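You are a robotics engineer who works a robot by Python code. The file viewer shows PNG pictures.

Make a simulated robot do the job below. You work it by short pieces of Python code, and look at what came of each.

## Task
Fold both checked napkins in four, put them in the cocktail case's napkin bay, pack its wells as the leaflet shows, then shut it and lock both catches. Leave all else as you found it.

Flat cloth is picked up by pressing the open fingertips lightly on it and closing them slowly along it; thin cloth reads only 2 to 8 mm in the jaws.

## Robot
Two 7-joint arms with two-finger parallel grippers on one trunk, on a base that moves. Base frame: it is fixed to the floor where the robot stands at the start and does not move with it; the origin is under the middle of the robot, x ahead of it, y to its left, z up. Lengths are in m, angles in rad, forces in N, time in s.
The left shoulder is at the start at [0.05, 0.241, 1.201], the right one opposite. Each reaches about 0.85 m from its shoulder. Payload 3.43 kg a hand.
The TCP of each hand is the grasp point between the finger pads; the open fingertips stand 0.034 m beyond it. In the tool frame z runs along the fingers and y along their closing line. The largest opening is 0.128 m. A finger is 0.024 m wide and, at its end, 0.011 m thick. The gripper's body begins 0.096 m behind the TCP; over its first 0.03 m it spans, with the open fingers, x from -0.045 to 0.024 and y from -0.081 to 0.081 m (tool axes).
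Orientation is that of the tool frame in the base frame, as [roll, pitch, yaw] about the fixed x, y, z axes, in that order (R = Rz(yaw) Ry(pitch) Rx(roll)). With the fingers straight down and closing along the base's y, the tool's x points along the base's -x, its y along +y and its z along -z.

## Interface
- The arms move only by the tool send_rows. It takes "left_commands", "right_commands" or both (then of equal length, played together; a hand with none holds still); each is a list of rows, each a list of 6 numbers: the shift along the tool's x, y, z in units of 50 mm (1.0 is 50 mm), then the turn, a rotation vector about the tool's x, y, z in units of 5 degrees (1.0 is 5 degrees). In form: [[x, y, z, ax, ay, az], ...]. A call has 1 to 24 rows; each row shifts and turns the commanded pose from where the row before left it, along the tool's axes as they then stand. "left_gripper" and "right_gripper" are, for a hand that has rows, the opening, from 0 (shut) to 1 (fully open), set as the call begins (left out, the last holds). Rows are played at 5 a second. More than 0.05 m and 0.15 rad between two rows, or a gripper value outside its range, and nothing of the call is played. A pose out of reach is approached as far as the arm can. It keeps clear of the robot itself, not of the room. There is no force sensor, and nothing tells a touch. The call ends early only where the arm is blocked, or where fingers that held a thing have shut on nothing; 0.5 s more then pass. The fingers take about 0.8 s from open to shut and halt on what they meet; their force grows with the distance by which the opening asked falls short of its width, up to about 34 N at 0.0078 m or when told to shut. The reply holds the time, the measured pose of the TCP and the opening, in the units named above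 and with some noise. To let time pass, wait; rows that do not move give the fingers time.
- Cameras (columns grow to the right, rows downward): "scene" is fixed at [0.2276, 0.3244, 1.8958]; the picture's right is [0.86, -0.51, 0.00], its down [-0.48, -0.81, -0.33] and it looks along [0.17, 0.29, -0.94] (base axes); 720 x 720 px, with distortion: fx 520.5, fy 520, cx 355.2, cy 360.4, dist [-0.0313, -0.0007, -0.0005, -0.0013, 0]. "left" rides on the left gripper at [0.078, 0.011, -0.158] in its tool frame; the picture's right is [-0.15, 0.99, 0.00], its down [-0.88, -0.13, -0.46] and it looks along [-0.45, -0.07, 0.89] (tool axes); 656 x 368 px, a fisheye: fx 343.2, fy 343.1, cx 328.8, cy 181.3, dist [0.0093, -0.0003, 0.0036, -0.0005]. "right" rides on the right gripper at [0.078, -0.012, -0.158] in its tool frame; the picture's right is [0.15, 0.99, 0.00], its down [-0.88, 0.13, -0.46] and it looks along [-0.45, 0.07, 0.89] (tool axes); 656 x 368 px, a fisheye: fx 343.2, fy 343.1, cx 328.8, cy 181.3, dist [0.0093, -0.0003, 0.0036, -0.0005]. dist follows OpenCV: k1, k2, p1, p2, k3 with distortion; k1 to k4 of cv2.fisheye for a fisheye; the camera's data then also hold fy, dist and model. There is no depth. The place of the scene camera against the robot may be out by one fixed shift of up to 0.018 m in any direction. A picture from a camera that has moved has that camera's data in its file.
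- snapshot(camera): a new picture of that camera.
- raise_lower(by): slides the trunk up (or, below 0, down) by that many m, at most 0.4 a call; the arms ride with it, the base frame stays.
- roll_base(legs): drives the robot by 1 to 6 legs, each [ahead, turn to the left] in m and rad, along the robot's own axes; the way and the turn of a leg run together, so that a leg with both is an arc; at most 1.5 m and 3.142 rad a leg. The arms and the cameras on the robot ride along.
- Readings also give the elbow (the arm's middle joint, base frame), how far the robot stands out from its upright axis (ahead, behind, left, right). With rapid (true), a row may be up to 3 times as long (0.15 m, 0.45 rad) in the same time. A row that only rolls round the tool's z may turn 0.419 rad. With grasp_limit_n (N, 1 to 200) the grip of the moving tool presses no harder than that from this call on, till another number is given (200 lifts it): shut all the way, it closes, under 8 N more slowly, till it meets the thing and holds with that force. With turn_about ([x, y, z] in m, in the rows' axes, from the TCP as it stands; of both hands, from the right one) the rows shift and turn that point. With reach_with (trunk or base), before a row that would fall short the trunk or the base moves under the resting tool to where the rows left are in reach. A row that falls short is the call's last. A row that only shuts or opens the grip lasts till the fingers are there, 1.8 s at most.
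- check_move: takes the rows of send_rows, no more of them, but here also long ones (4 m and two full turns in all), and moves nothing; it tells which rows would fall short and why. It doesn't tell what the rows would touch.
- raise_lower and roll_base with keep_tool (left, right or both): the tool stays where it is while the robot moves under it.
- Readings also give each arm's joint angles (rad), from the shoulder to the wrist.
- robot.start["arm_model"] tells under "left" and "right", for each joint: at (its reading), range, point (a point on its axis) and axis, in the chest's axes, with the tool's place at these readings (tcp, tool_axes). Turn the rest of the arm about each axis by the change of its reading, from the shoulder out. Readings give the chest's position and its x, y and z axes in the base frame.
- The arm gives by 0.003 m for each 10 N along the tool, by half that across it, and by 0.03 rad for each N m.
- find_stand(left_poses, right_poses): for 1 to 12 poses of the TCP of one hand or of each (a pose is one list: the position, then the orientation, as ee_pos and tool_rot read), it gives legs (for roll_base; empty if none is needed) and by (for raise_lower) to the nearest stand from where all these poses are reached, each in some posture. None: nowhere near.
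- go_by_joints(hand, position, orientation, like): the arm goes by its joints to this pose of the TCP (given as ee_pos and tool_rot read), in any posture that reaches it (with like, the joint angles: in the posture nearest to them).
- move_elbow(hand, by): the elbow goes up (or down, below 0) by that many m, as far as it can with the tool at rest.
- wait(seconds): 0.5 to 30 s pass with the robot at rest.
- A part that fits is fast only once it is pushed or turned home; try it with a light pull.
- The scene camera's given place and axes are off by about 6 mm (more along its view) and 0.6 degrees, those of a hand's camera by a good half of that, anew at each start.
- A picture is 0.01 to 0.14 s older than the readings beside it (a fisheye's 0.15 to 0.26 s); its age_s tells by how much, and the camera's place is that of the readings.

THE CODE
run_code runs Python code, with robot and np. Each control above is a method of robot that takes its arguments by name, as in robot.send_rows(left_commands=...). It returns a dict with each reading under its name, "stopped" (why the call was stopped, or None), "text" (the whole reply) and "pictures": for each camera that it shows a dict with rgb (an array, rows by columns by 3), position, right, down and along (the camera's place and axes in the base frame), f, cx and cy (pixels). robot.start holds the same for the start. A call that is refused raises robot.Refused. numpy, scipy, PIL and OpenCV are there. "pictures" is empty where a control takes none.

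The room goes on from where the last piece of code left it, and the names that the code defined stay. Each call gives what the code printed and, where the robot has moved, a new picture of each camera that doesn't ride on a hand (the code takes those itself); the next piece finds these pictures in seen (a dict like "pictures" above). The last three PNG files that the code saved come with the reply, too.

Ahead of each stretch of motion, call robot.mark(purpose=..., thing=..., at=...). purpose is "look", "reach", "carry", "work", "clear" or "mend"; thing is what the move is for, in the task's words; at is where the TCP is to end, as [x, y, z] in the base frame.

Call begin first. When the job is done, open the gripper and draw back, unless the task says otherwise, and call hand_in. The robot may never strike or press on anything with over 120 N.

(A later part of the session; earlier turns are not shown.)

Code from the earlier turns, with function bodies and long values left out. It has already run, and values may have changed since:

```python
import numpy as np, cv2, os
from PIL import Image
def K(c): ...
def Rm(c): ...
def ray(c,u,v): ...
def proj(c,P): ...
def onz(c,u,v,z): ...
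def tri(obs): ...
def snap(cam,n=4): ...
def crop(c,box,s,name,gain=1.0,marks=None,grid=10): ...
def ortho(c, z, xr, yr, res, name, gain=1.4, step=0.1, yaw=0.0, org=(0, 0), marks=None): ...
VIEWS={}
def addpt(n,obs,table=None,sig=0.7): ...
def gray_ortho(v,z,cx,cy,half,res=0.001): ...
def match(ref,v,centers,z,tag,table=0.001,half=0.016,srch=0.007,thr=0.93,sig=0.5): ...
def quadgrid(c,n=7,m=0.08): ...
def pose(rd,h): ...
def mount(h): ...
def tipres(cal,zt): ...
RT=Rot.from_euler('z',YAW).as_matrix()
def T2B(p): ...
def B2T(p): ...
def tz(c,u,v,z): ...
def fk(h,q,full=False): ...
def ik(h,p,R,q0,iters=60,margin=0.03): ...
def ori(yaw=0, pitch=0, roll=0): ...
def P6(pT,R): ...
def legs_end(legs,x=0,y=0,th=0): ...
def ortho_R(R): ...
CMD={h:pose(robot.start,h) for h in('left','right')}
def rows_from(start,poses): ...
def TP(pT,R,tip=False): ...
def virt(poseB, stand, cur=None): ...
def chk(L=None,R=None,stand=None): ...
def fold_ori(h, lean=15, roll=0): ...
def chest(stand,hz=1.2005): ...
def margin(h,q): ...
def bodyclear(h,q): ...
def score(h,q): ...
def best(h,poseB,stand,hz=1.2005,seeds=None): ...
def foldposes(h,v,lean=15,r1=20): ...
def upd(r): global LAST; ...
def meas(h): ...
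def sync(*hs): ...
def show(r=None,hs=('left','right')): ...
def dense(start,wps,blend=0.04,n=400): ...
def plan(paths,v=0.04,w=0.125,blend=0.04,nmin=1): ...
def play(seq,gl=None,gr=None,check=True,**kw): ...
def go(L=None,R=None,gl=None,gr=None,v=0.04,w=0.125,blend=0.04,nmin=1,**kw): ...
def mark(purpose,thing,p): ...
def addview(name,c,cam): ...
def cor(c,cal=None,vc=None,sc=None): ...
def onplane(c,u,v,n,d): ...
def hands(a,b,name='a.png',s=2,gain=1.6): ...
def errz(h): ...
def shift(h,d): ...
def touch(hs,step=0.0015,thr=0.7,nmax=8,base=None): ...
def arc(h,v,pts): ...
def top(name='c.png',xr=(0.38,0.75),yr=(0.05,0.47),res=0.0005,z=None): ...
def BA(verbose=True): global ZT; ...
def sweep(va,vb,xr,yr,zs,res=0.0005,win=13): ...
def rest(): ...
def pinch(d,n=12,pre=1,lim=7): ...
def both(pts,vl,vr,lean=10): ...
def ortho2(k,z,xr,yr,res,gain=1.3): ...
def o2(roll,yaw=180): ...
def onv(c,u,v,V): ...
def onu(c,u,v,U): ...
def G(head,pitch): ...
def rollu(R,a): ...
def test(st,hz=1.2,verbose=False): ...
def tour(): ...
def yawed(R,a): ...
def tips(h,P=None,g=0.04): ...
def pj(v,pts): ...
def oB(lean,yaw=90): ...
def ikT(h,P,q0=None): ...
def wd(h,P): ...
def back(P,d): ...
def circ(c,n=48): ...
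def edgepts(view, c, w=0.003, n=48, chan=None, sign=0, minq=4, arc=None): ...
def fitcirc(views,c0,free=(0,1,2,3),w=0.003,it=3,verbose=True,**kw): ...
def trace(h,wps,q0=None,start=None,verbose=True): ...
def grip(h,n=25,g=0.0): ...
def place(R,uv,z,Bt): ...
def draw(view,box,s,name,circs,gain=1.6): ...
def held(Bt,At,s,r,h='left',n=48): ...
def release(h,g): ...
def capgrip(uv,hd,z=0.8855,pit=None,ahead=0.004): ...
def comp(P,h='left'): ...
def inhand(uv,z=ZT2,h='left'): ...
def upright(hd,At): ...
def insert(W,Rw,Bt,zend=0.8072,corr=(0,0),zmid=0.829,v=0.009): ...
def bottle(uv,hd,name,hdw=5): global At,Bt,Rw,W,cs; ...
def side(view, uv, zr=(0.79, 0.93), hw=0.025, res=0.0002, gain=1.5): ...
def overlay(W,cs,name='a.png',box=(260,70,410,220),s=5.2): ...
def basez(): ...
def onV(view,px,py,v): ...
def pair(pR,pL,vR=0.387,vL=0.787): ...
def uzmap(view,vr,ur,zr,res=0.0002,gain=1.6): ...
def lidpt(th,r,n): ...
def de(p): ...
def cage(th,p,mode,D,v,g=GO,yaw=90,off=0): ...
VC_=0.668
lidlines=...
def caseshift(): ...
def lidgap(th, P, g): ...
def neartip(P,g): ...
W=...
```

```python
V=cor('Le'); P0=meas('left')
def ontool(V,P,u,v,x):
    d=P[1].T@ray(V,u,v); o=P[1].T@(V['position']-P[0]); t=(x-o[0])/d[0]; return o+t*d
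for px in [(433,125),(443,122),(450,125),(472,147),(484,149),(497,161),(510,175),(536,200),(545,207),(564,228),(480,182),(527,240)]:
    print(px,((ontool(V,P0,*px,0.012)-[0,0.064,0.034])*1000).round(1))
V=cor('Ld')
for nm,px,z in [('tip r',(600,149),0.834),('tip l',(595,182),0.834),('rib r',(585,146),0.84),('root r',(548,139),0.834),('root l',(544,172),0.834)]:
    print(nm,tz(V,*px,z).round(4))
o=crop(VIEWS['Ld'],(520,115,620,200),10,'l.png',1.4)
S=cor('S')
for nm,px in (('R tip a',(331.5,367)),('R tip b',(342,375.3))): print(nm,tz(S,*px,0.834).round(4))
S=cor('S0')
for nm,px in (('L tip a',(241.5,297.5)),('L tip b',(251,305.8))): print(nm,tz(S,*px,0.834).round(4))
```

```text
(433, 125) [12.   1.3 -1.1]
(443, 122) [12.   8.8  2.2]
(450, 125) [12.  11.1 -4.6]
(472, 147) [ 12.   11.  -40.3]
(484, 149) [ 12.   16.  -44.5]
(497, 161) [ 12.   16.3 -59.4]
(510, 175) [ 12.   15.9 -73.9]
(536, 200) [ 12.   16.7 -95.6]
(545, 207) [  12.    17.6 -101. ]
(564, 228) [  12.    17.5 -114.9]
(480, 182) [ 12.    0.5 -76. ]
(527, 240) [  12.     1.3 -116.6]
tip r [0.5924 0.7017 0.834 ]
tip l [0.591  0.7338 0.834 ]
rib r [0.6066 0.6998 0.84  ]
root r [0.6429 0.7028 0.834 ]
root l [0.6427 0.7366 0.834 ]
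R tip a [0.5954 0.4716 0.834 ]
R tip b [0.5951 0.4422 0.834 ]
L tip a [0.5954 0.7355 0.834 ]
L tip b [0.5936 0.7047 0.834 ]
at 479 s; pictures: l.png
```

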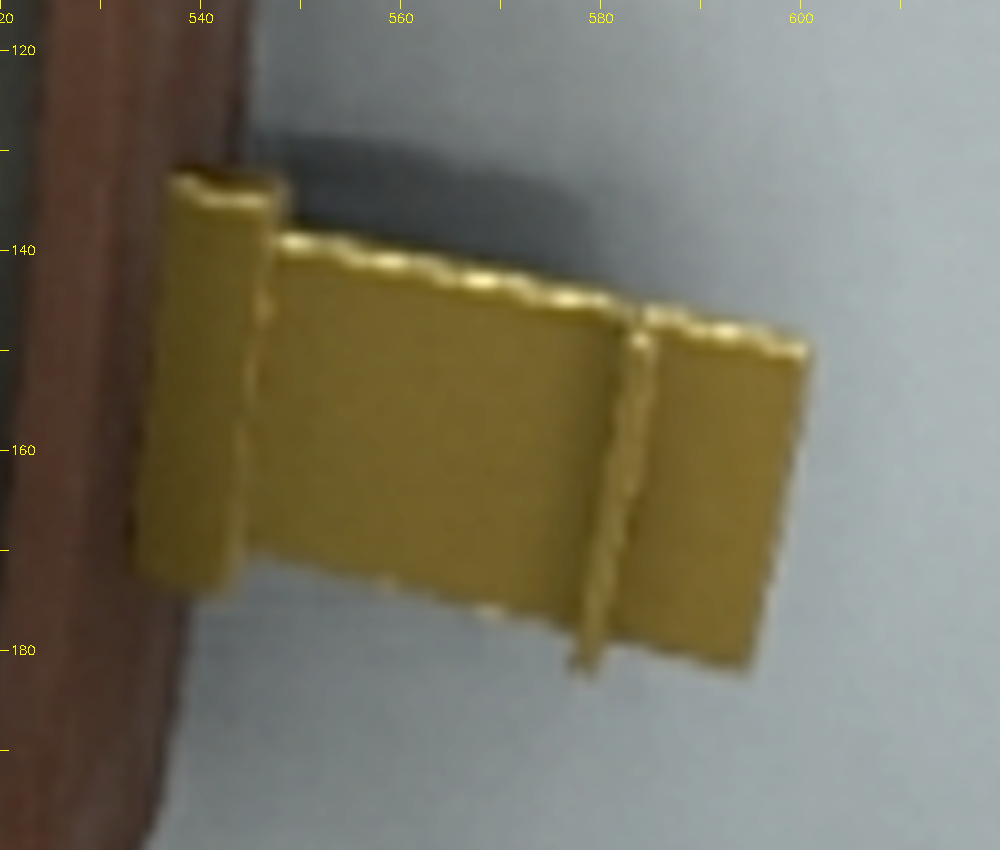

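```python
print(CMD['right'][1].round(2), B2T(CMD['right'][1][:,0]).round(2),B2T(CMD['right'][1][:,1]).round(2))
for hd in (20,28,35,42,50):
   for p in (40,48,55,62):
    R_=G(hd,p)
    A=[TP([0.5,0.2,0.95],R_,True),TP([0.56,0.43,0.83],R_,True),TP([0.593,0.455,0.814],R_,True),TP([0.61,0.455,0.855],R_,True),TP([0.64,0.455,0.87],R_,True)]
    o=trace('right',A,verbose=False); n=len(o)
    print(hd,p,'maxe %.4f'%o[n//2:,0].max(),'qmin',o[n//2:,1:8].min(0).round(2),'elbow',o[-1,8:11].round(2),'wrist',o[-1,11:].round(2))
print([ (j['range']) for j in robot.start['arm_model']['right']['joints']] if 'joints' in robot.start['arm_model']['right'] else robot.start['arm_model']['right'])
```

```text
[[-0.11  0.99 -0.02]
 [ 0.98  0.11  0.17]
 [ 0.17  0.   -0.99]] [0.24 0.96 0.17] [ 0.97 -0.24  0.  ]
20 40 maxe 0.0000 qmin [ 1.07 -0.33 -1.73  1.28 -2.72  1.21  1.15] elbow [0.4  0.11 1.09] wrist [0.48 0.4  1.08]
20 48 maxe 0.0140 qmin [ 1.26 -0.32 -1.99  1.37 -2.78  1.09  1.5 ] elbow [0.41 0.1  1.13] wrist [0.45 0.39 1.05]
20 55 maxe 0.0258 qmin [ 1.26 -0.37 -2.47  1.42 -2.83  1.06  1.32] elbow [0.42 0.11 1.15] wrist [0.43 0.38 1.02]
20 62 maxe 0.1075 qmin [-0.64 -0.37 -0.59  1.49 -2.83  0.3  -0.9 ] elbow [0.15 0.17 0.92] wrist [0.43 0.28 0.92]
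28 40 maxe 0.0000 qmin [ 0.93 -0.27 -1.58  1.32 -2.79  1.19  0.87] elbow [0.39 0.09 1.06] wrist [0.49 0.37 1.08]
28 48 maxe 0.0091 qmin [ 1.2  -0.23 -1.92  1.42 -2.83  0.99  1.21] elbow [0.41 0.07 1.12] wrist [0.46 0.36 1.05]
28 55 maxe 0.0901 qmin [ 0.46 -0.37 -2.5   1.47 -2.83  0.86  0.6 ] elbow [0.42 0.1  1.2 ] wrist [0.44 0.35 1.02]
28 62 maxe 0.0784 qmin [-0.52 -0.37 -0.63  1.48 -2.83  0.46 -0.89] elbow [0.17 0.17 0.92] wrist [0.45 0.27 0.95]
35 40 maxe 0.0000 qmin [ 0.93 -0.22 -1.54  1.33 -2.73  1.12  0.72] elbow [0.39 0.08 1.06] wrist [0.5  0.36 1.08]
35 48 maxe 0.0004 qmin [ 0.93 -0.16 -1.87  1.44 -2.83  0.88  0.8 ] elbow [0.41 0.05 1.11] wrist [0.48 0.34 1.05]
35 55 maxe 0.1166 qmin [ 0.38 -0.37 -2.51  1.49 -2.83  0.68  0.41] elbow [0.42 0.11 1.23] wrist [0.46 0.33 1.02]
35 62 maxe 0.0526 qmin [-0.42 -0.37 -1.18  1.48 -2.83  0.6  -0.88] elbow [0.19 0.16 0.92] wrist [0.47 0.27 0.97]
42 40 maxe 0.0000 qmin [ 0.93 -0.18 -1.52  1.33 -2.65  1.05  0.55] elbow [0.39 0.07 1.06] wrist [0.51 0.34 1.08]
42 48 maxe 0.0001 qmin [ 0.81 -0.1  -1.56  1.44 -2.83  0.92  0.55] elbow [0.38 0.04 1.04] wrist [0.49 0.32 1.05]
42 55 maxe 0.0338 qmin [ 0.43 -0.06 -1.88  1.49 -2.83  0.72  0.32] elbow [0.4  0.02 1.09] wrist [0.48 0.31 1.02]
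42 62 maxe 0.0267 qmin [-0.29 -0.37 -1.24  1.48 -2.83  0.66 -0.85] elbow [0.21 0.16 0.92] wrist [0.48 0.28 0.99]
50 40 maxe 0.0000 qmin [ 0.94 -0.15 -1.49  1.3  -2.52  0.98  0.32] elbow [0.39 0.06 1.06] wrist [0.53 0.32 1.08]
50 48 maxe 0.0000 qmin [ 0.82 -0.07 -1.45  1.4  -2.69  0.86  0.3 ] elbow [0.37 0.03 1.03] wrist [0.51 0.3  1.05]
50 55 maxe 0.0000 qmin [ 0.69 -0.02 -1.41  1.46 -2.82  0.72  0.27] elbow [0.36 0.02 1.01] wrist [0.5  0.29 1.02]
50 62 maxe 0.0003 qmin [ 0.35 -0.07 -1.3   1.48 -2.83  0.52  0.01] elbow [0.29 0.05 0.95] wrist [0.49 0.27 1.  ]
{'at': [1.53886, 0.13718, -1.38893, 1.73922, -1.57394, 1.75022, -1.54008], 'range': [[-1.15192, 2.96706], [-0.40143, 2.56563], [-2.56563, 2.56563], [0.03491, 2.51327], [-2.86234, 2.86234], [-2.00713, 2.00713], [-3.00197, 3.00197]], 'point': [[0.05, -0.1767, 0.0], [0.05, -0.2411, 0.0], [0.1421, -0.2539, -0.0029], [0.3597, -0.264, -0.0063], [0.3771, -0.1691, 0.0109], [0.3714, 0.0315, 0.0475], [0.3715, 0.0316, -0.0075]], 'axis': [[0.0, -1.0, 0.0], [-0.0319, 0.0, -0.9995], [0.9901, -0.1367, -0.0316], [0.0066, -0.1792, 0.9838], [-0.0277, 0.9834, 0.1793], [-0.9996, -0.0279, -0.0016], [0.0016, 0.0009, -1.0]], 'slides': [False, False, False, False, False, False, False], 'tcp': [0.3718, 0.0318, -0.1885], 'tool_axes': [[-1.0, 0.0028, -0.0016], [0.0028, 1.0, 0.0009], [0.0016, 0.0009, -1.0]]}
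at 479 s; pictures: none, as the robot has not moved
```

```python
PV=np.array([0.646,0.8325])
RR=G(30,40)
def cornerpose(C,R,off):   # off: the pushing corner in tool axes, from the TCP
    return (T2B(C)-R@np.array(off),R)
print('tool axes in table frame',[B2T(RR[:,k]).round(2) for k in range(3)])
sy=1 if B2T(RR[:,1])[1]<0 else -1
OFFR=[0.012,sy*0.010,0.035]
def cR(u,z,v=0.455): return cornerpose([u,v,z],RR,OFFR)
def boxpts(P,hx=0.012,hy=0.011): return np.array([B2T(P[0]+P[1]@[a*hx,b*hy,0.036]) for a in(1,-1) for b in(1,-1)])
print(boxpts(cR(0.599,0.821)).round(4))
pre=cR(0.582,0.823,0.449)
WR=[TP([0.44,0.10,0.985],G(50,22),True),TP([0.53,0.385,0.885],RR,True),pre]
trace('right',WR)
LP0=CMD['left']; LPRESS=(LP0[0]+T2B([-0.008,0,-0.015]),LP0[1])
print(chk([LPRESS]*3,WR)['text'][:400])
mark('reach','right catch',pre)
go(L=LPRESS,R=WR,gr=0.0,v=0.045,blend=0.08)
show(); rest()
addview('Rd',snap('right'),'right'); addview('Le2',snap('left'),'left'); addview('S',snap('scene'),'scene')
def rect(u0,u1,v0,v1,z,n=14):
    a=np.linspace(0,1,n)[:,None]; c=np.array([[u0,v0,z],[u1,v0,z],[u1,v1,z],[u0,v1,z],[u0,v0,z]])
    return np.vstack([c[i]+a*(c[i+1]-c[i]) for i in range(4)])@RT.T
draw('Rd',(180,20,480,260),4,'r.png',[(rect(0.593,0.646,0.441,0.473,0.834),(255,0,255)),(boxpts(meas('right'))@RT.T,(0,255,0))],gain=1.3)
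draw('Le2',(0,0,656,368),2,'l.png',lidlines(0),gain=1.2)
caseshift()
```

```text
tool axes in table frame [array([0.66, 0.38, 0.64]), array([ 0.5 , -0.87,  0.  ]), array([ 0.56,  0.32, -0.77])]
[[0.6001 0.4545 0.8202]
 [0.5891 0.4735 0.8202]
 [0.5841 0.4453 0.8048]
 [0.5731 0.4643 0.8048]]
max e 0.0000 end q [ 0.96 -0.18 -1.63  1.51 -2.76  1.2   1.05] qmin [ 0.96 -0.18 -1.63  1.51 -2.76  1.2  -1.18] elbow [0.371 0.069 1.027] wrist [0.418 0.366 1.023]
every row is in reach
left tcp [0.6647 0.6665 0.9243] tip [0.6901 0.6665 0.9016] err mm [ 3.6 -1.5 10. ] deg [ 0.  -2.2  0.1] grip 0.1279 q [ 0.92  1.74 -1.43  2.16 -2.75  0.64 -0.18]
right tcp [0.5503 0.4415 0.8424] tip [0.5692 0.4523 0.8164] err mm [ 0.7 -0.3  0.3] deg [-0.2 -0.1 -0. ] grip 0.001 q [ 0.95 -0.18 -1.61  1.51 -2.77  1.21  1.03]
t 483.6 chest [0.1213 0.2992 1.2   ]
case shift mm [([0.0, 0.0], 0.98), ([-7.7, 16.7], 0.61), ([0.0, 0.0], 1.0)]
at 484 s; pictures: scene, r.png, l.png
```

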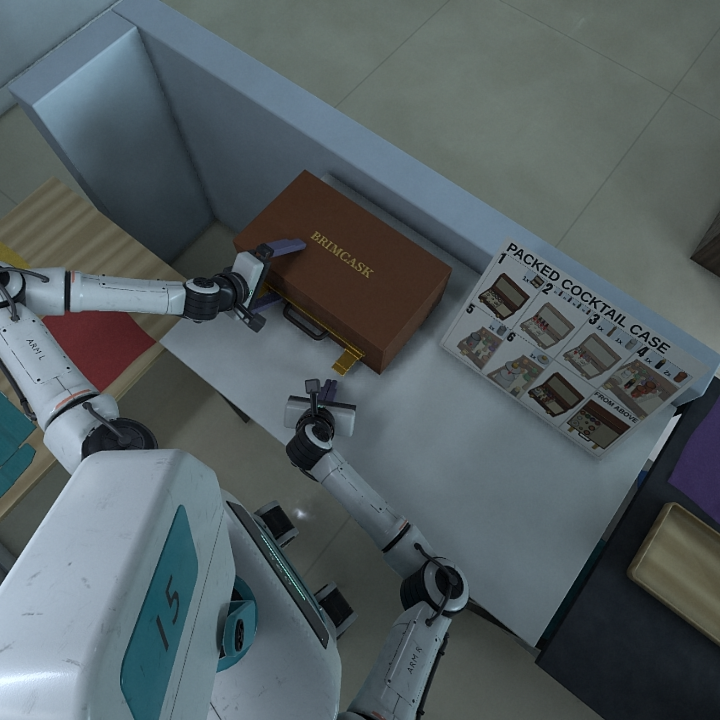

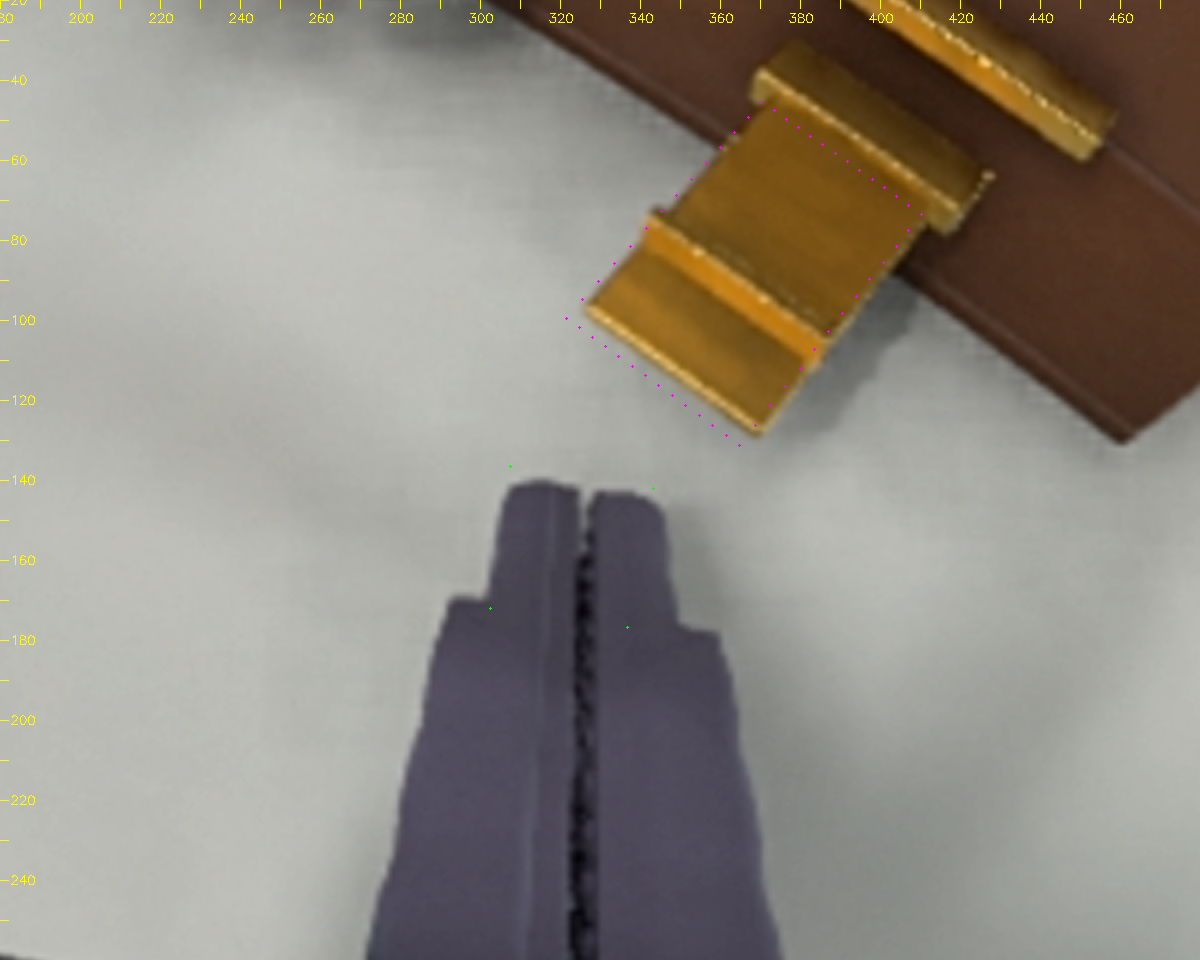

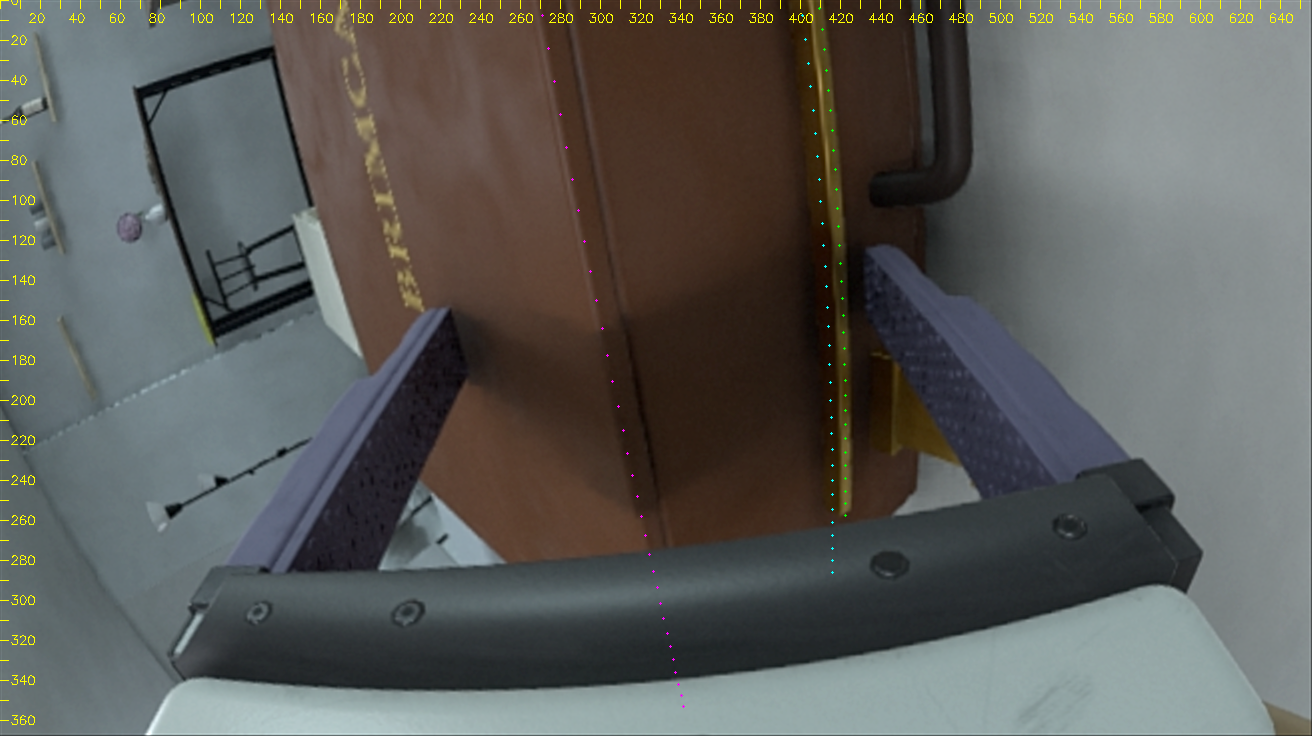

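```python
V=cor('Rd'); print([tz(V,*px,0.834).round(4) for px in((326,97),(370,128.5),(372,45),(412,73))])
def sweep(pv,Rend,off,rc,uend,zend):
    pts=[]
    for ph in (0,12,24,36,48):
        t=np.radians(ph); p=pv+Rend*np.array([-np.cos(t),np.sin(t)])+off
        if ph==0: p=p+[-0.003,-0.001]
        pts.append(p)
    for ph in (62,76):
        t=np.radians(ph); pts.append(pv+rc*np.array([-np.cos(t),np.sin(t)])-0.0005*np.array([np.sin(t),np.cos(t)]))
    pts.append(np.array([uend,zend])); return pts
pts=sweep(np.array([0.647,0.8325]),0.051,np.array([0.008,-0.0105]),0.042,0.649,0.8745)
print(np.array(pts).round(4))
WR=[cR(u,z,0.453) for u,z in pts]
print(chk(None,WR)['text'][:200])
mark('work','right catch',WR[-1])
go(R=WR,v=0.009,blend=0.006)
show(); rest()
print('corner',B2T(meas('right')[0]+meas('right')[1]@OFFR).round(4))
addview('Re',snap('right'),'right'); addview('S',snap('scene'),'scene')
def vrect(u,v0,v1,z0,z1,n=14):
    a=np.linspace(0,1,n)[:,None]; c=np.array([[u,v0,z0],[u,v1,z0],[u,v1,z1],[u,v0,z1],[u,v0,z0]])
    return np.vstack([c[i]+a*(c[i+1]-c[i]) for i in range(4)])@RT.T
draw('Re',(200,60,460,270),4,'r.png',[(vrect(0.645,0.441,0.473,0.833,0.884),(255,0,255))],gain=1.5)
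draw('S',(220,140,480,400),4,'s.png',lidlines(0),gain=1.5)
caseshift()
```

```text
[array([0.5961, 0.4719, 0.834 ]), array([0.5964, 0.4395, 0.834 ]), array([0.6471, 0.4724, 0.834 ]), array([0.6472, 0.4402, 0.834 ])]
[[0.601  0.821 ]
 [0.6051 0.8326]
 [0.6084 0.8427]
 [0.6137 0.852 ]
 [0.6209 0.8599]
 [0.6268 0.8693]
 [0.6364 0.8731]
 [0.649  0.8745]]
every row is in reach
left tcp [0.6634 0.6662 0.9244] tip [0.6887 0.6662 0.9016] err mm [ 2.3 -1.8 10.1] deg [ 0.  -2.   0.1] grip 0.1279 q [ 0.92  1.74 -1.43  2.16 -2.74  0.64 -0.18]
right tcp [0.6108 0.4451 0.8939] tip [0.6294 0.4561 0.8677] err mm [-5.8 -0.7  0.3] deg [-0.1  0.5  0.1] grip 0.0005 q [ 1.08 -0.25 -1.5   1.34 -2.58  1.17  0.88]
t 487.0 chest [0.12   0.2988 1.2   ]
corner [0.6432 0.4524 0.8744]
case shift mm [([-8.6, 17.0], 0.49), ([-0.7, 18.4], 0.61), ([0.0, 0.0], 1.0)]
at 487 s; pictures: scene, r.png, s.png
```

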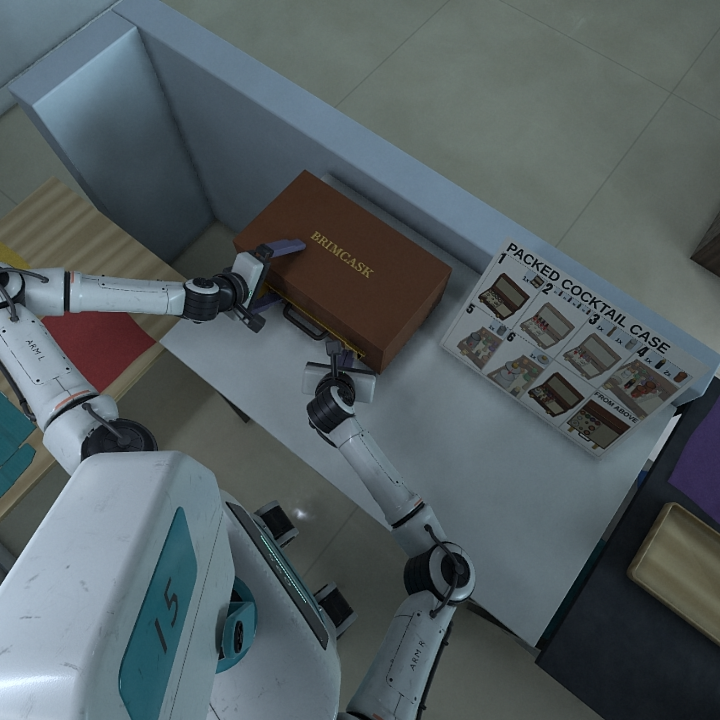

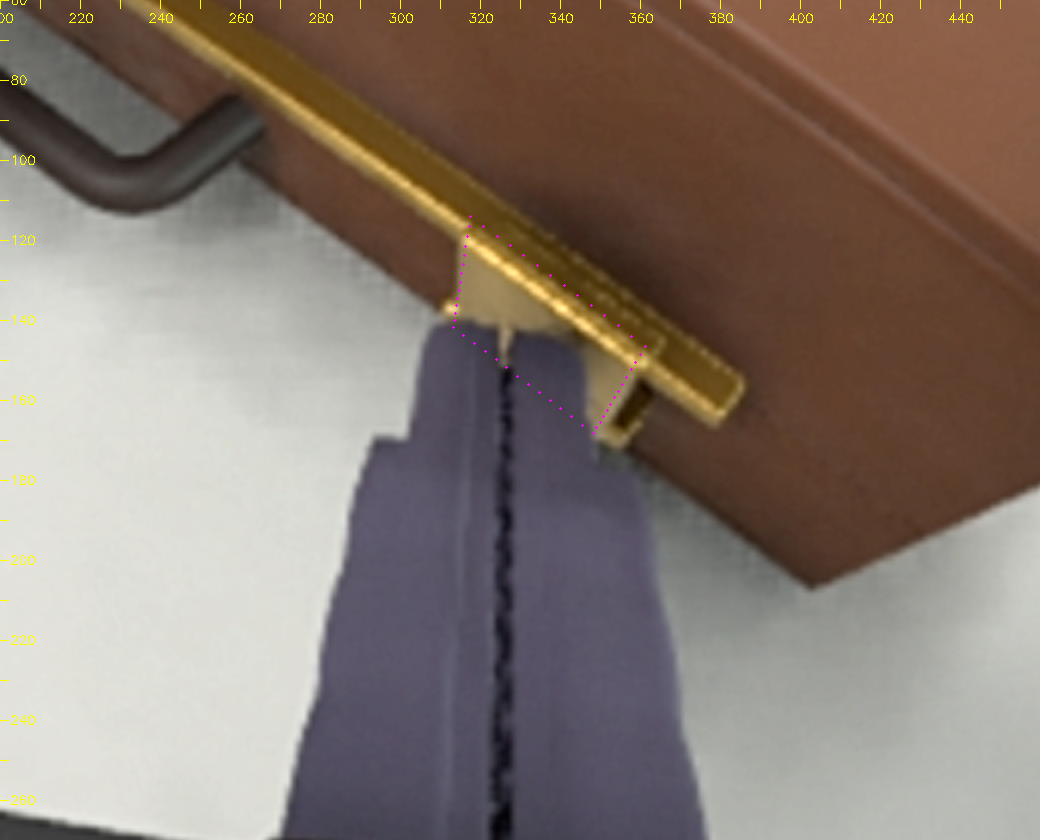

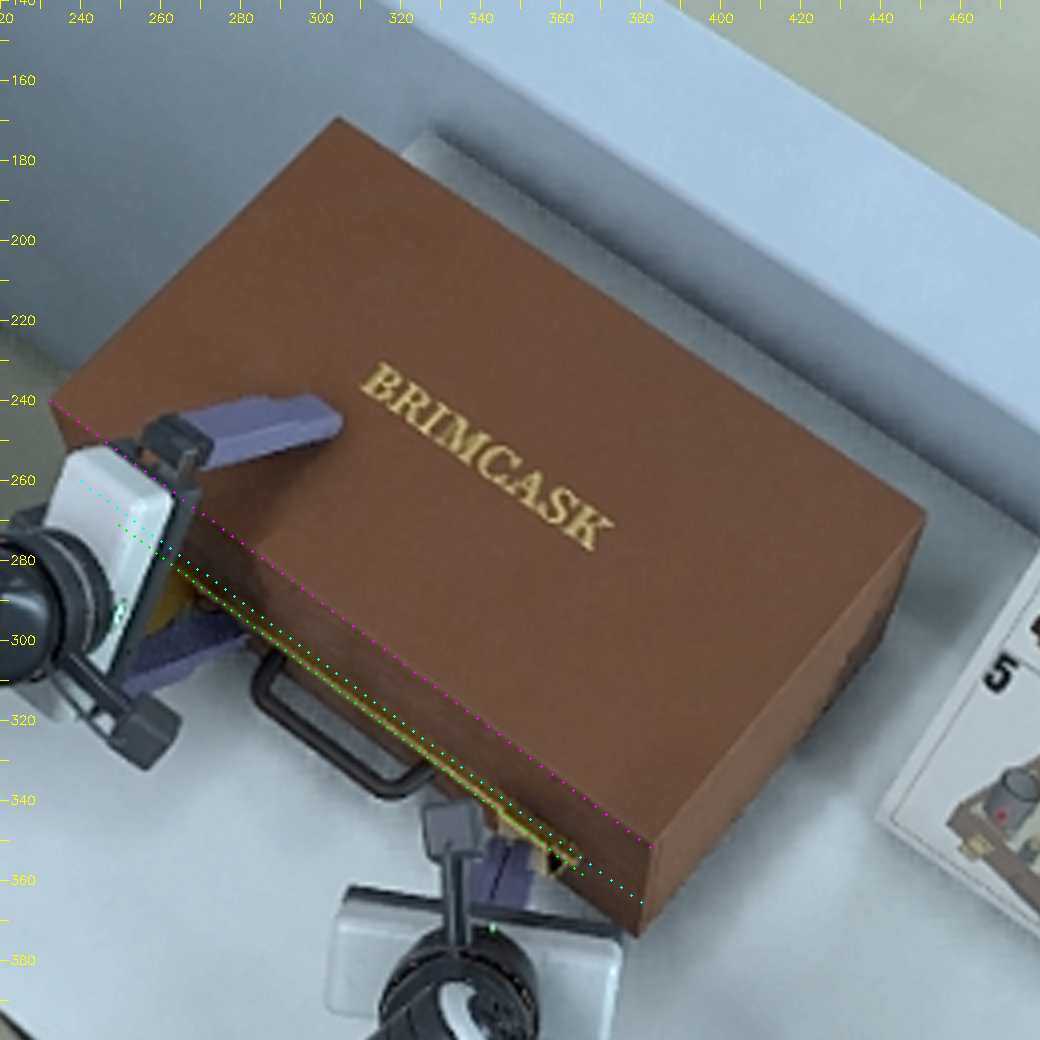

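```python
addview('Re',snap('right',10),'right')
crop(VIEWS['Re'],(300,100,400,185),12,'r.png',1.5)
crop(VIEWS['Rd'],(315,20,470,140),8,'r0.png',1.3)
o=uzmap('Re',(0.4398,0.4402),(0.60,0.68),(0.80,0.92),res=0.00015,gain=1.5); o2=uzmap('Rd',(0.4398,0.4402),(0.585,0.68),(0.80,0.92),res=0.00015,gain=1.3)
Image.fromarray(np.hstack([o,o2])).save('m.png')
```

```text
at 487 s; pictures: r.png, r0.png, m.png
```

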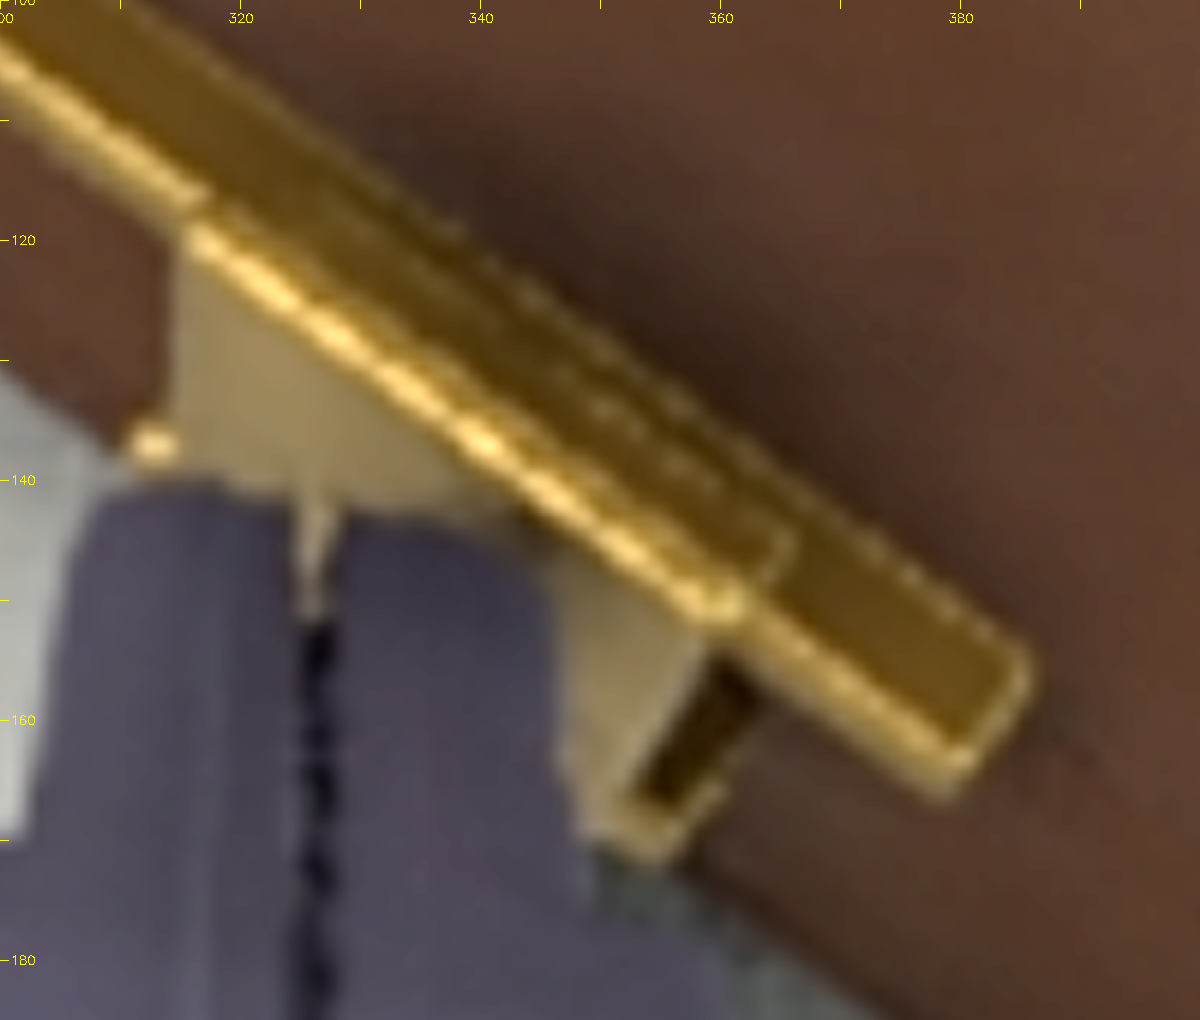

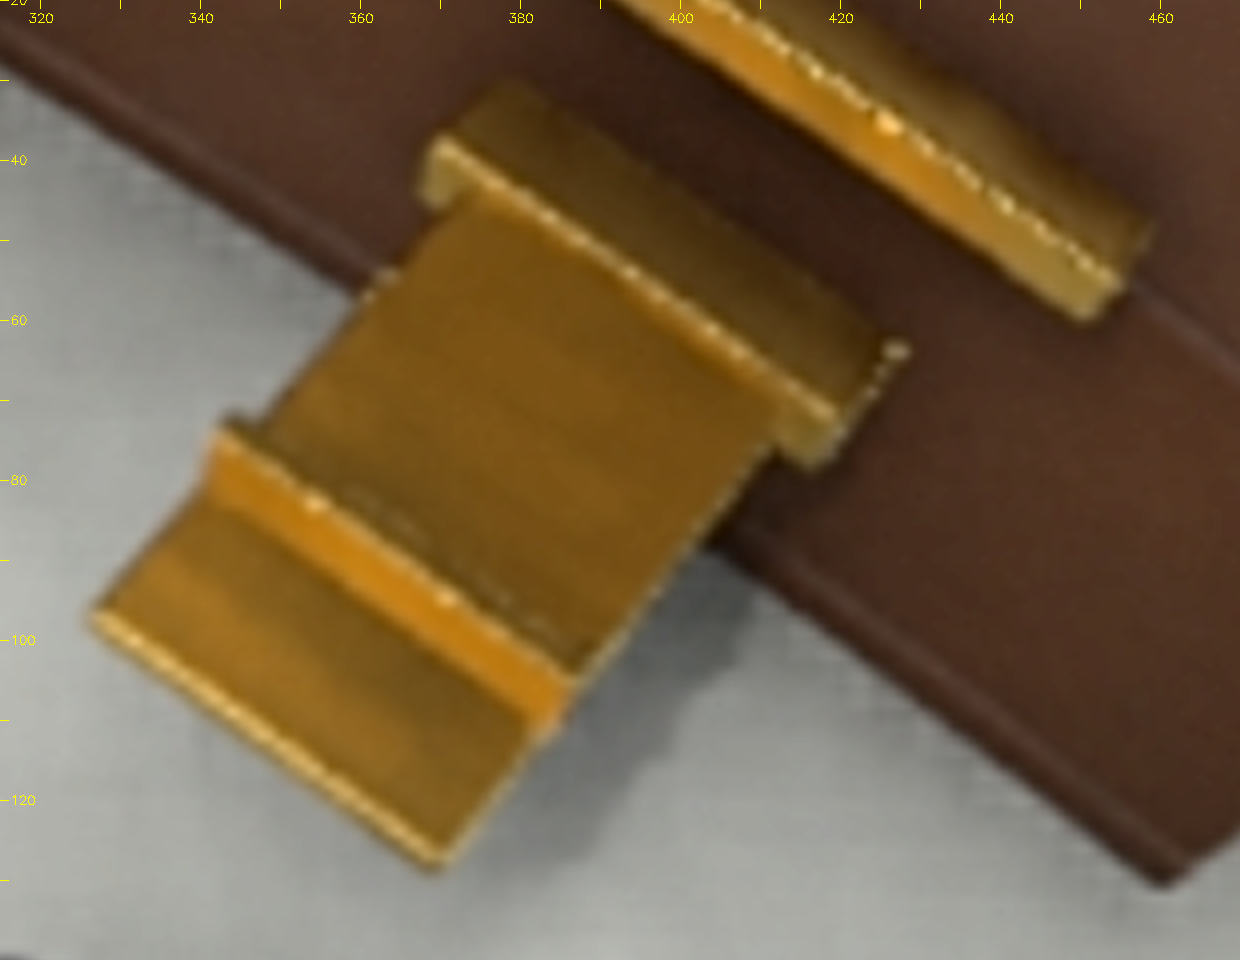

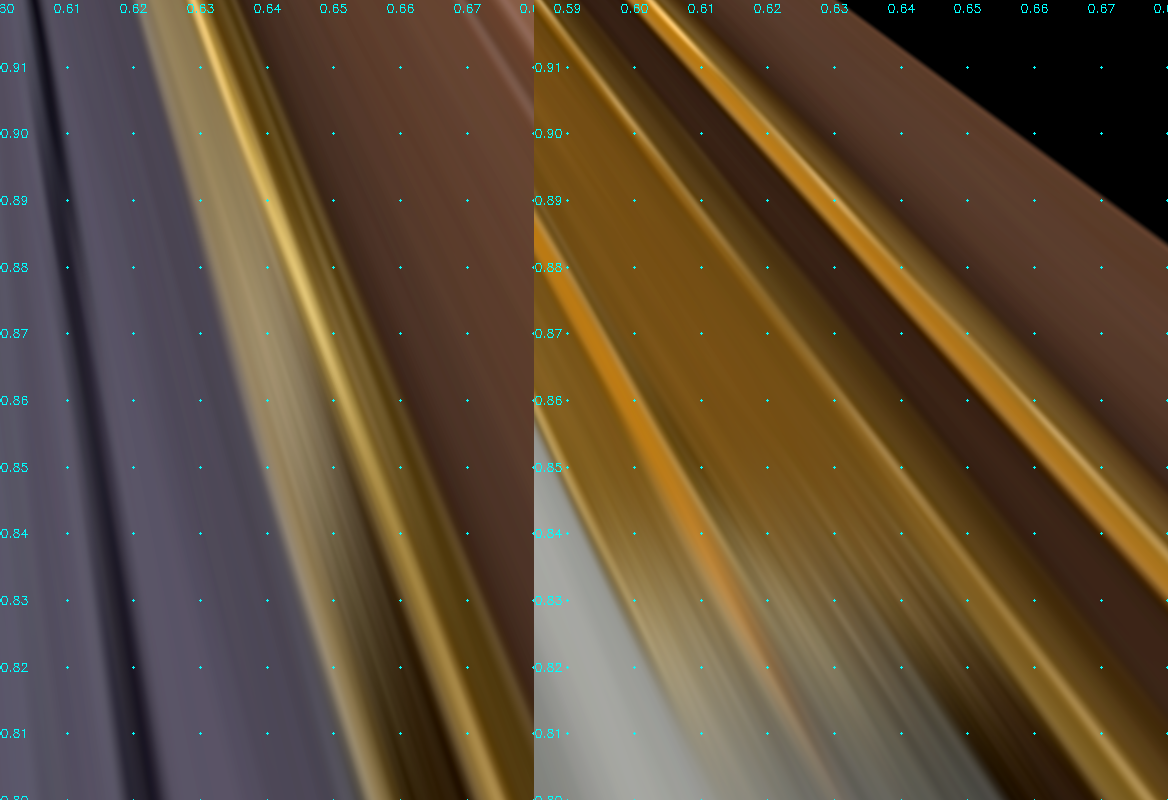

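```python
def tri2(obs):
    A=np.zeros((3,3)); b=np.zeros(3); L=[]
    for nm,px in obs:
        V=cor(nm); d=ray(V,*px); M=np.eye(3)-np.outer(d,d); A+=M; b+=M@V['position']; L.append((M,V['position']))
    X=np.linalg.solve(A,b); return B2T(X).round(4),[round(float(np.linalg.norm(M@(X-o)))*1000,2) for M,o in L]
for nm,a,b in [('lip top front',(454.3,55.3),(380,163)),('lip bottom front',(451,60),(378.5,166.3)),('lip top rear',(458.5,47.5),(385.7,154.5)),('block top front',(419,72),(355,168.5)),('block bottom front',(416.5,78.3),(354,172.3)),('case foot',(460.5,131),(402.5,207))]:
    print(nm,tri2([('Rd',a),('Re',b)]))
def onu(view,px,u):
    V=cor(view); d=B2T(ray(V,*px)); o=B2T(V['position']); return (o+d*(u-o[0])/d[0]).round(4)
V=cor('Re'); print(B2T(V['position']))
for z in(0.878,0.881,0.884,0.887): print(z,'top corners',tz(V,360.3,151,z).round(4),tz(V,316.5,119.5,z).round(4))
for z in(0.870,0.873,0.876): print(z,'rib far corner',tz(V,366,144.3,z).round(4))
V=cor('Rd')
for z in(0.830,0.833,0.836): print(z,'open flap end',tz(V,369.5,127.7,z).round(4),tz(V,326.7,96.7,z).round(4),'rib foot',tz(V,382.5,112,z).round(4),tz(V,340.5,81,z).round(4),'root',tz(V,412,72,z).round(4))
for z in(0.837,0.840,0.843): print(z,'rib top',tz(V,386,105,z).round(4),tz(V,342.5,74,z).round(4))
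```

```text
lip top front (array([0.649 , 0.4258, 0.8703]), [0.29, 0.29])
lip bottom front (array([0.6481, 0.4255, 0.8663]), [0.05, 0.05])
lip top rear (array([0.6556, 0.4263, 0.8709]), [0.13, 0.13])
block top front (array([0.645 , 0.4368, 0.8423]), [0.08, 0.08])
block bottom front (array([0.6442, 0.4358, 0.8363]), [0.07, 0.07])
case foot (array([0.6566, 0.3868, 0.8004]), [0.22, 0.22])
[0.574  0.4327 1.0701]
0.878 top corners [0.6446 0.44   0.878 ] [0.644  0.4726 0.878 ]
0.881 top corners [0.6435 0.4399 0.881 ] [0.6429 0.472  0.881 ]
0.884 top corners [0.6424 0.4398 0.884 ] [0.6419 0.4713 0.884 ]
0.887 top corners [0.6413 0.4397 0.887 ] [0.6408 0.4707 0.887 ]
0.87 rib far corner [0.6534 0.4401 0.87  ]
0.873 rib far corner [0.6522 0.44   0.873 ]
0.876 rib far corner [0.651  0.4399 0.876 ]
0.83 open flap end [0.5985 0.4403 0.83  ] [0.5984 0.4726 0.83  ] rib foot [0.6125 0.4399 0.83  ] [0.6129 0.4727 0.83  ] root [0.6509 0.4409 0.83  ]
0.833 open flap end [0.5971 0.4401 0.833 ] [0.597  0.4719 0.833 ] rib foot [0.6108 0.4398 0.833 ] [0.6113 0.472  0.833 ] root [0.6486 0.4407 0.833 ]
0.836 open flap end [0.5957 0.4399 0.836 ] [0.5956 0.4712 0.836 ] rib foot [0.6092 0.4396 0.836 ] [0.6096 0.4713 0.836 ] root [0.6464 0.4405 0.836 ]
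0.837 rib top [0.614  0.4405 0.837 ] [0.6139 0.4731 0.837 ]
0.84 rib top [0.6123 0.4403 0.84  ] [0.6122 0.4724 0.84  ]
0.843 rib top [0.6106 0.4401 0.843 ] [0.6105 0.4717 0.843 ]
at 487 s; pictures: none, as the robot has not moved
```

```python
P=cR(0.655,0.875,0.453)
mark('work','right catch',P)
go(R=P,v=0.004)
show(); rest()
print('corner',B2T(meas('right')[0]+meas('right')[1]@OFFR).round(4))
addview('Rf',snap('right',10),'right'); addview('S',snap('scene'),'scene')
a=crop(VIEWS['Re'],(300,100,400,185),8,None,1.5); b=crop(VIEWS['Rf'],(300,100,400,185),8,None,1.5)
Image.fromarray(np.hstack([a,b])).save('r.png')
caseshift()
```

```text
left tcp [0.6639 0.6666 0.9244] tip [0.6892 0.6666 0.9017] err mm [ 2.7 -1.4 10.1] deg [ 0.  -2.1  0.1] grip 0.1279 q [ 0.92  1.74 -1.43  2.16 -2.74  0.64 -0.18]
right tcp [0.6179 0.4451 0.8938] tip [0.6365 0.456  0.8676] err mm [-4.7 -0.7 -0.3] deg [-0.   0.6  0.1] grip 0.0005 q [ 1.09 -0.26 -1.49  1.32 -2.57  1.15  0.86]
t 488.1 chest [0.1204 0.2989 1.2   ]
corner [0.6501 0.4523 0.8743]
case shift mm [([-1.0, 17.4], 0.48), ([-9.0, 16.1], 0.6), ([5.0, -0.8], 0.98)]
at 489 s; pictures: scene, r.png
```

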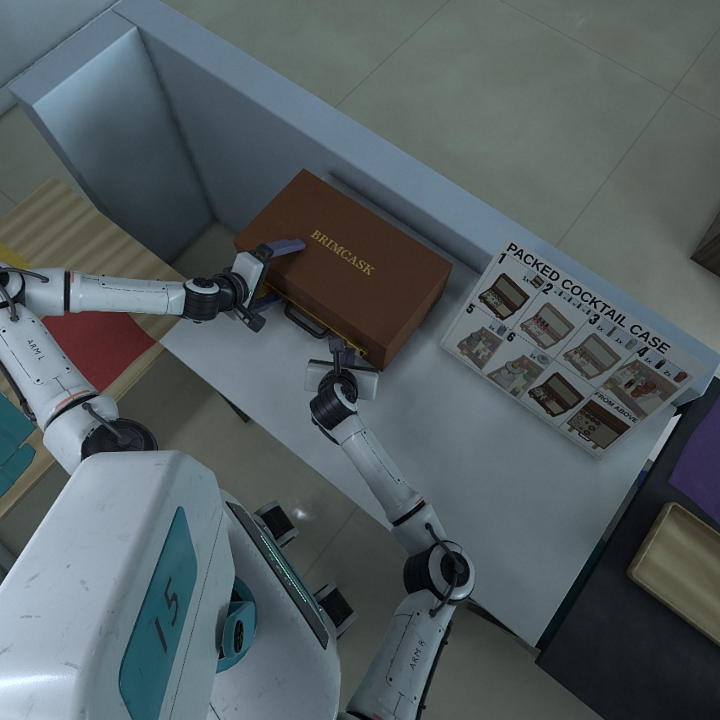

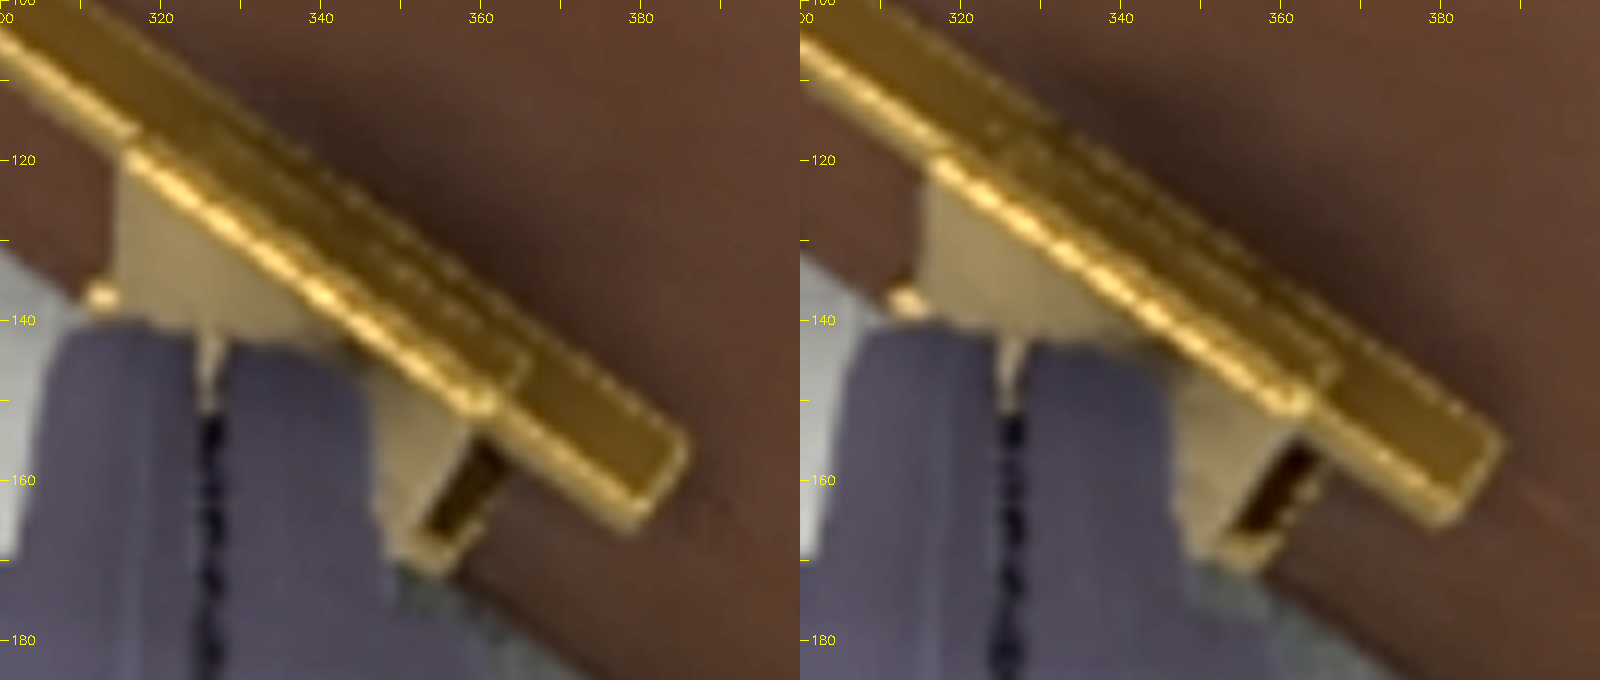

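```python
RL=oB(36)
P1=(CMD['left'][0]+T2B([-0.012,0,0.018]),CMD['left'][1])
WL=[P1,TP([0.635,0.675,0.955],oB(44),True),TP([0.59,0.695,0.955],oB(40),True)]
WR=[cR(0.635,0.877,0.451),TP([0.595,0.44,0.905],G(34,44),True)]
trace('left',WL); trace('right',WR)
mark('clear','right catch',WR[-1])
go(L=WL,R=WR,v=0.025,blend=0.02)
show(); rest()
addview('Rg2',snap('right',10),'right'); addview('Lf',snap('left'),'left'); addview('S',snap('scene'),'scene')
crop(VIEWS['Rg2'],(290,20,430,150),9,'r.png',1.5)
draw('Lf',(0,0,656,368),2,'l.png',[(rect(0.593,0.646,0.703,0.735,0.837),(255,0,255))],gain=1.2)
caseshift()
```

```text
max e 0.0003 end q [ 0.84  2.17 -1.29  2.4  -2.25  0.53 -0.53] qmin [ 0.84  1.73 -1.43  2.15 -2.7   0.53 -0.53] elbow [0.181 0.809 1.31 ] wrist [0.416 0.695 1.162]
max e 0.0000 end q [ 1.1  -0.11 -1.5   1.66 -2.64  1.23  0.93] qmin [ 1.08 -0.26 -1.51  1.31 -2.64  1.14  0.86] elbow [0.391 0.041 1.062] wrist [0.439 0.335 1.099]
left tcp [0.5689 0.6939 0.9814] tip [0.5907 0.694  0.9553] err mm [ 0.7 -1.1  0.4] deg [-0.1  0.1  0.2] grip 0.1274 q [ 0.83  2.16 -1.28  2.4  -2.24  0.54 -0.52]
right tcp [0.575  0.4271 0.9299] tip [0.5946 0.4404 0.9055] err mm [-0.4  0.3  0.4] deg [ 0.1 -0.1  0.1] grip 0.001 q [ 1.09 -0.11 -1.49  1.66 -2.64  1.24  0.93]
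t 491.4 chest [0.1223 0.2999 1.2   ]
case shift mm [([-6.1, 6.5], 0.25), ([13.2, -1.7], 0.7), ([5.0, -0.8], 0.98)]
at 492 s; pictures: scene, r.png, l.png
```

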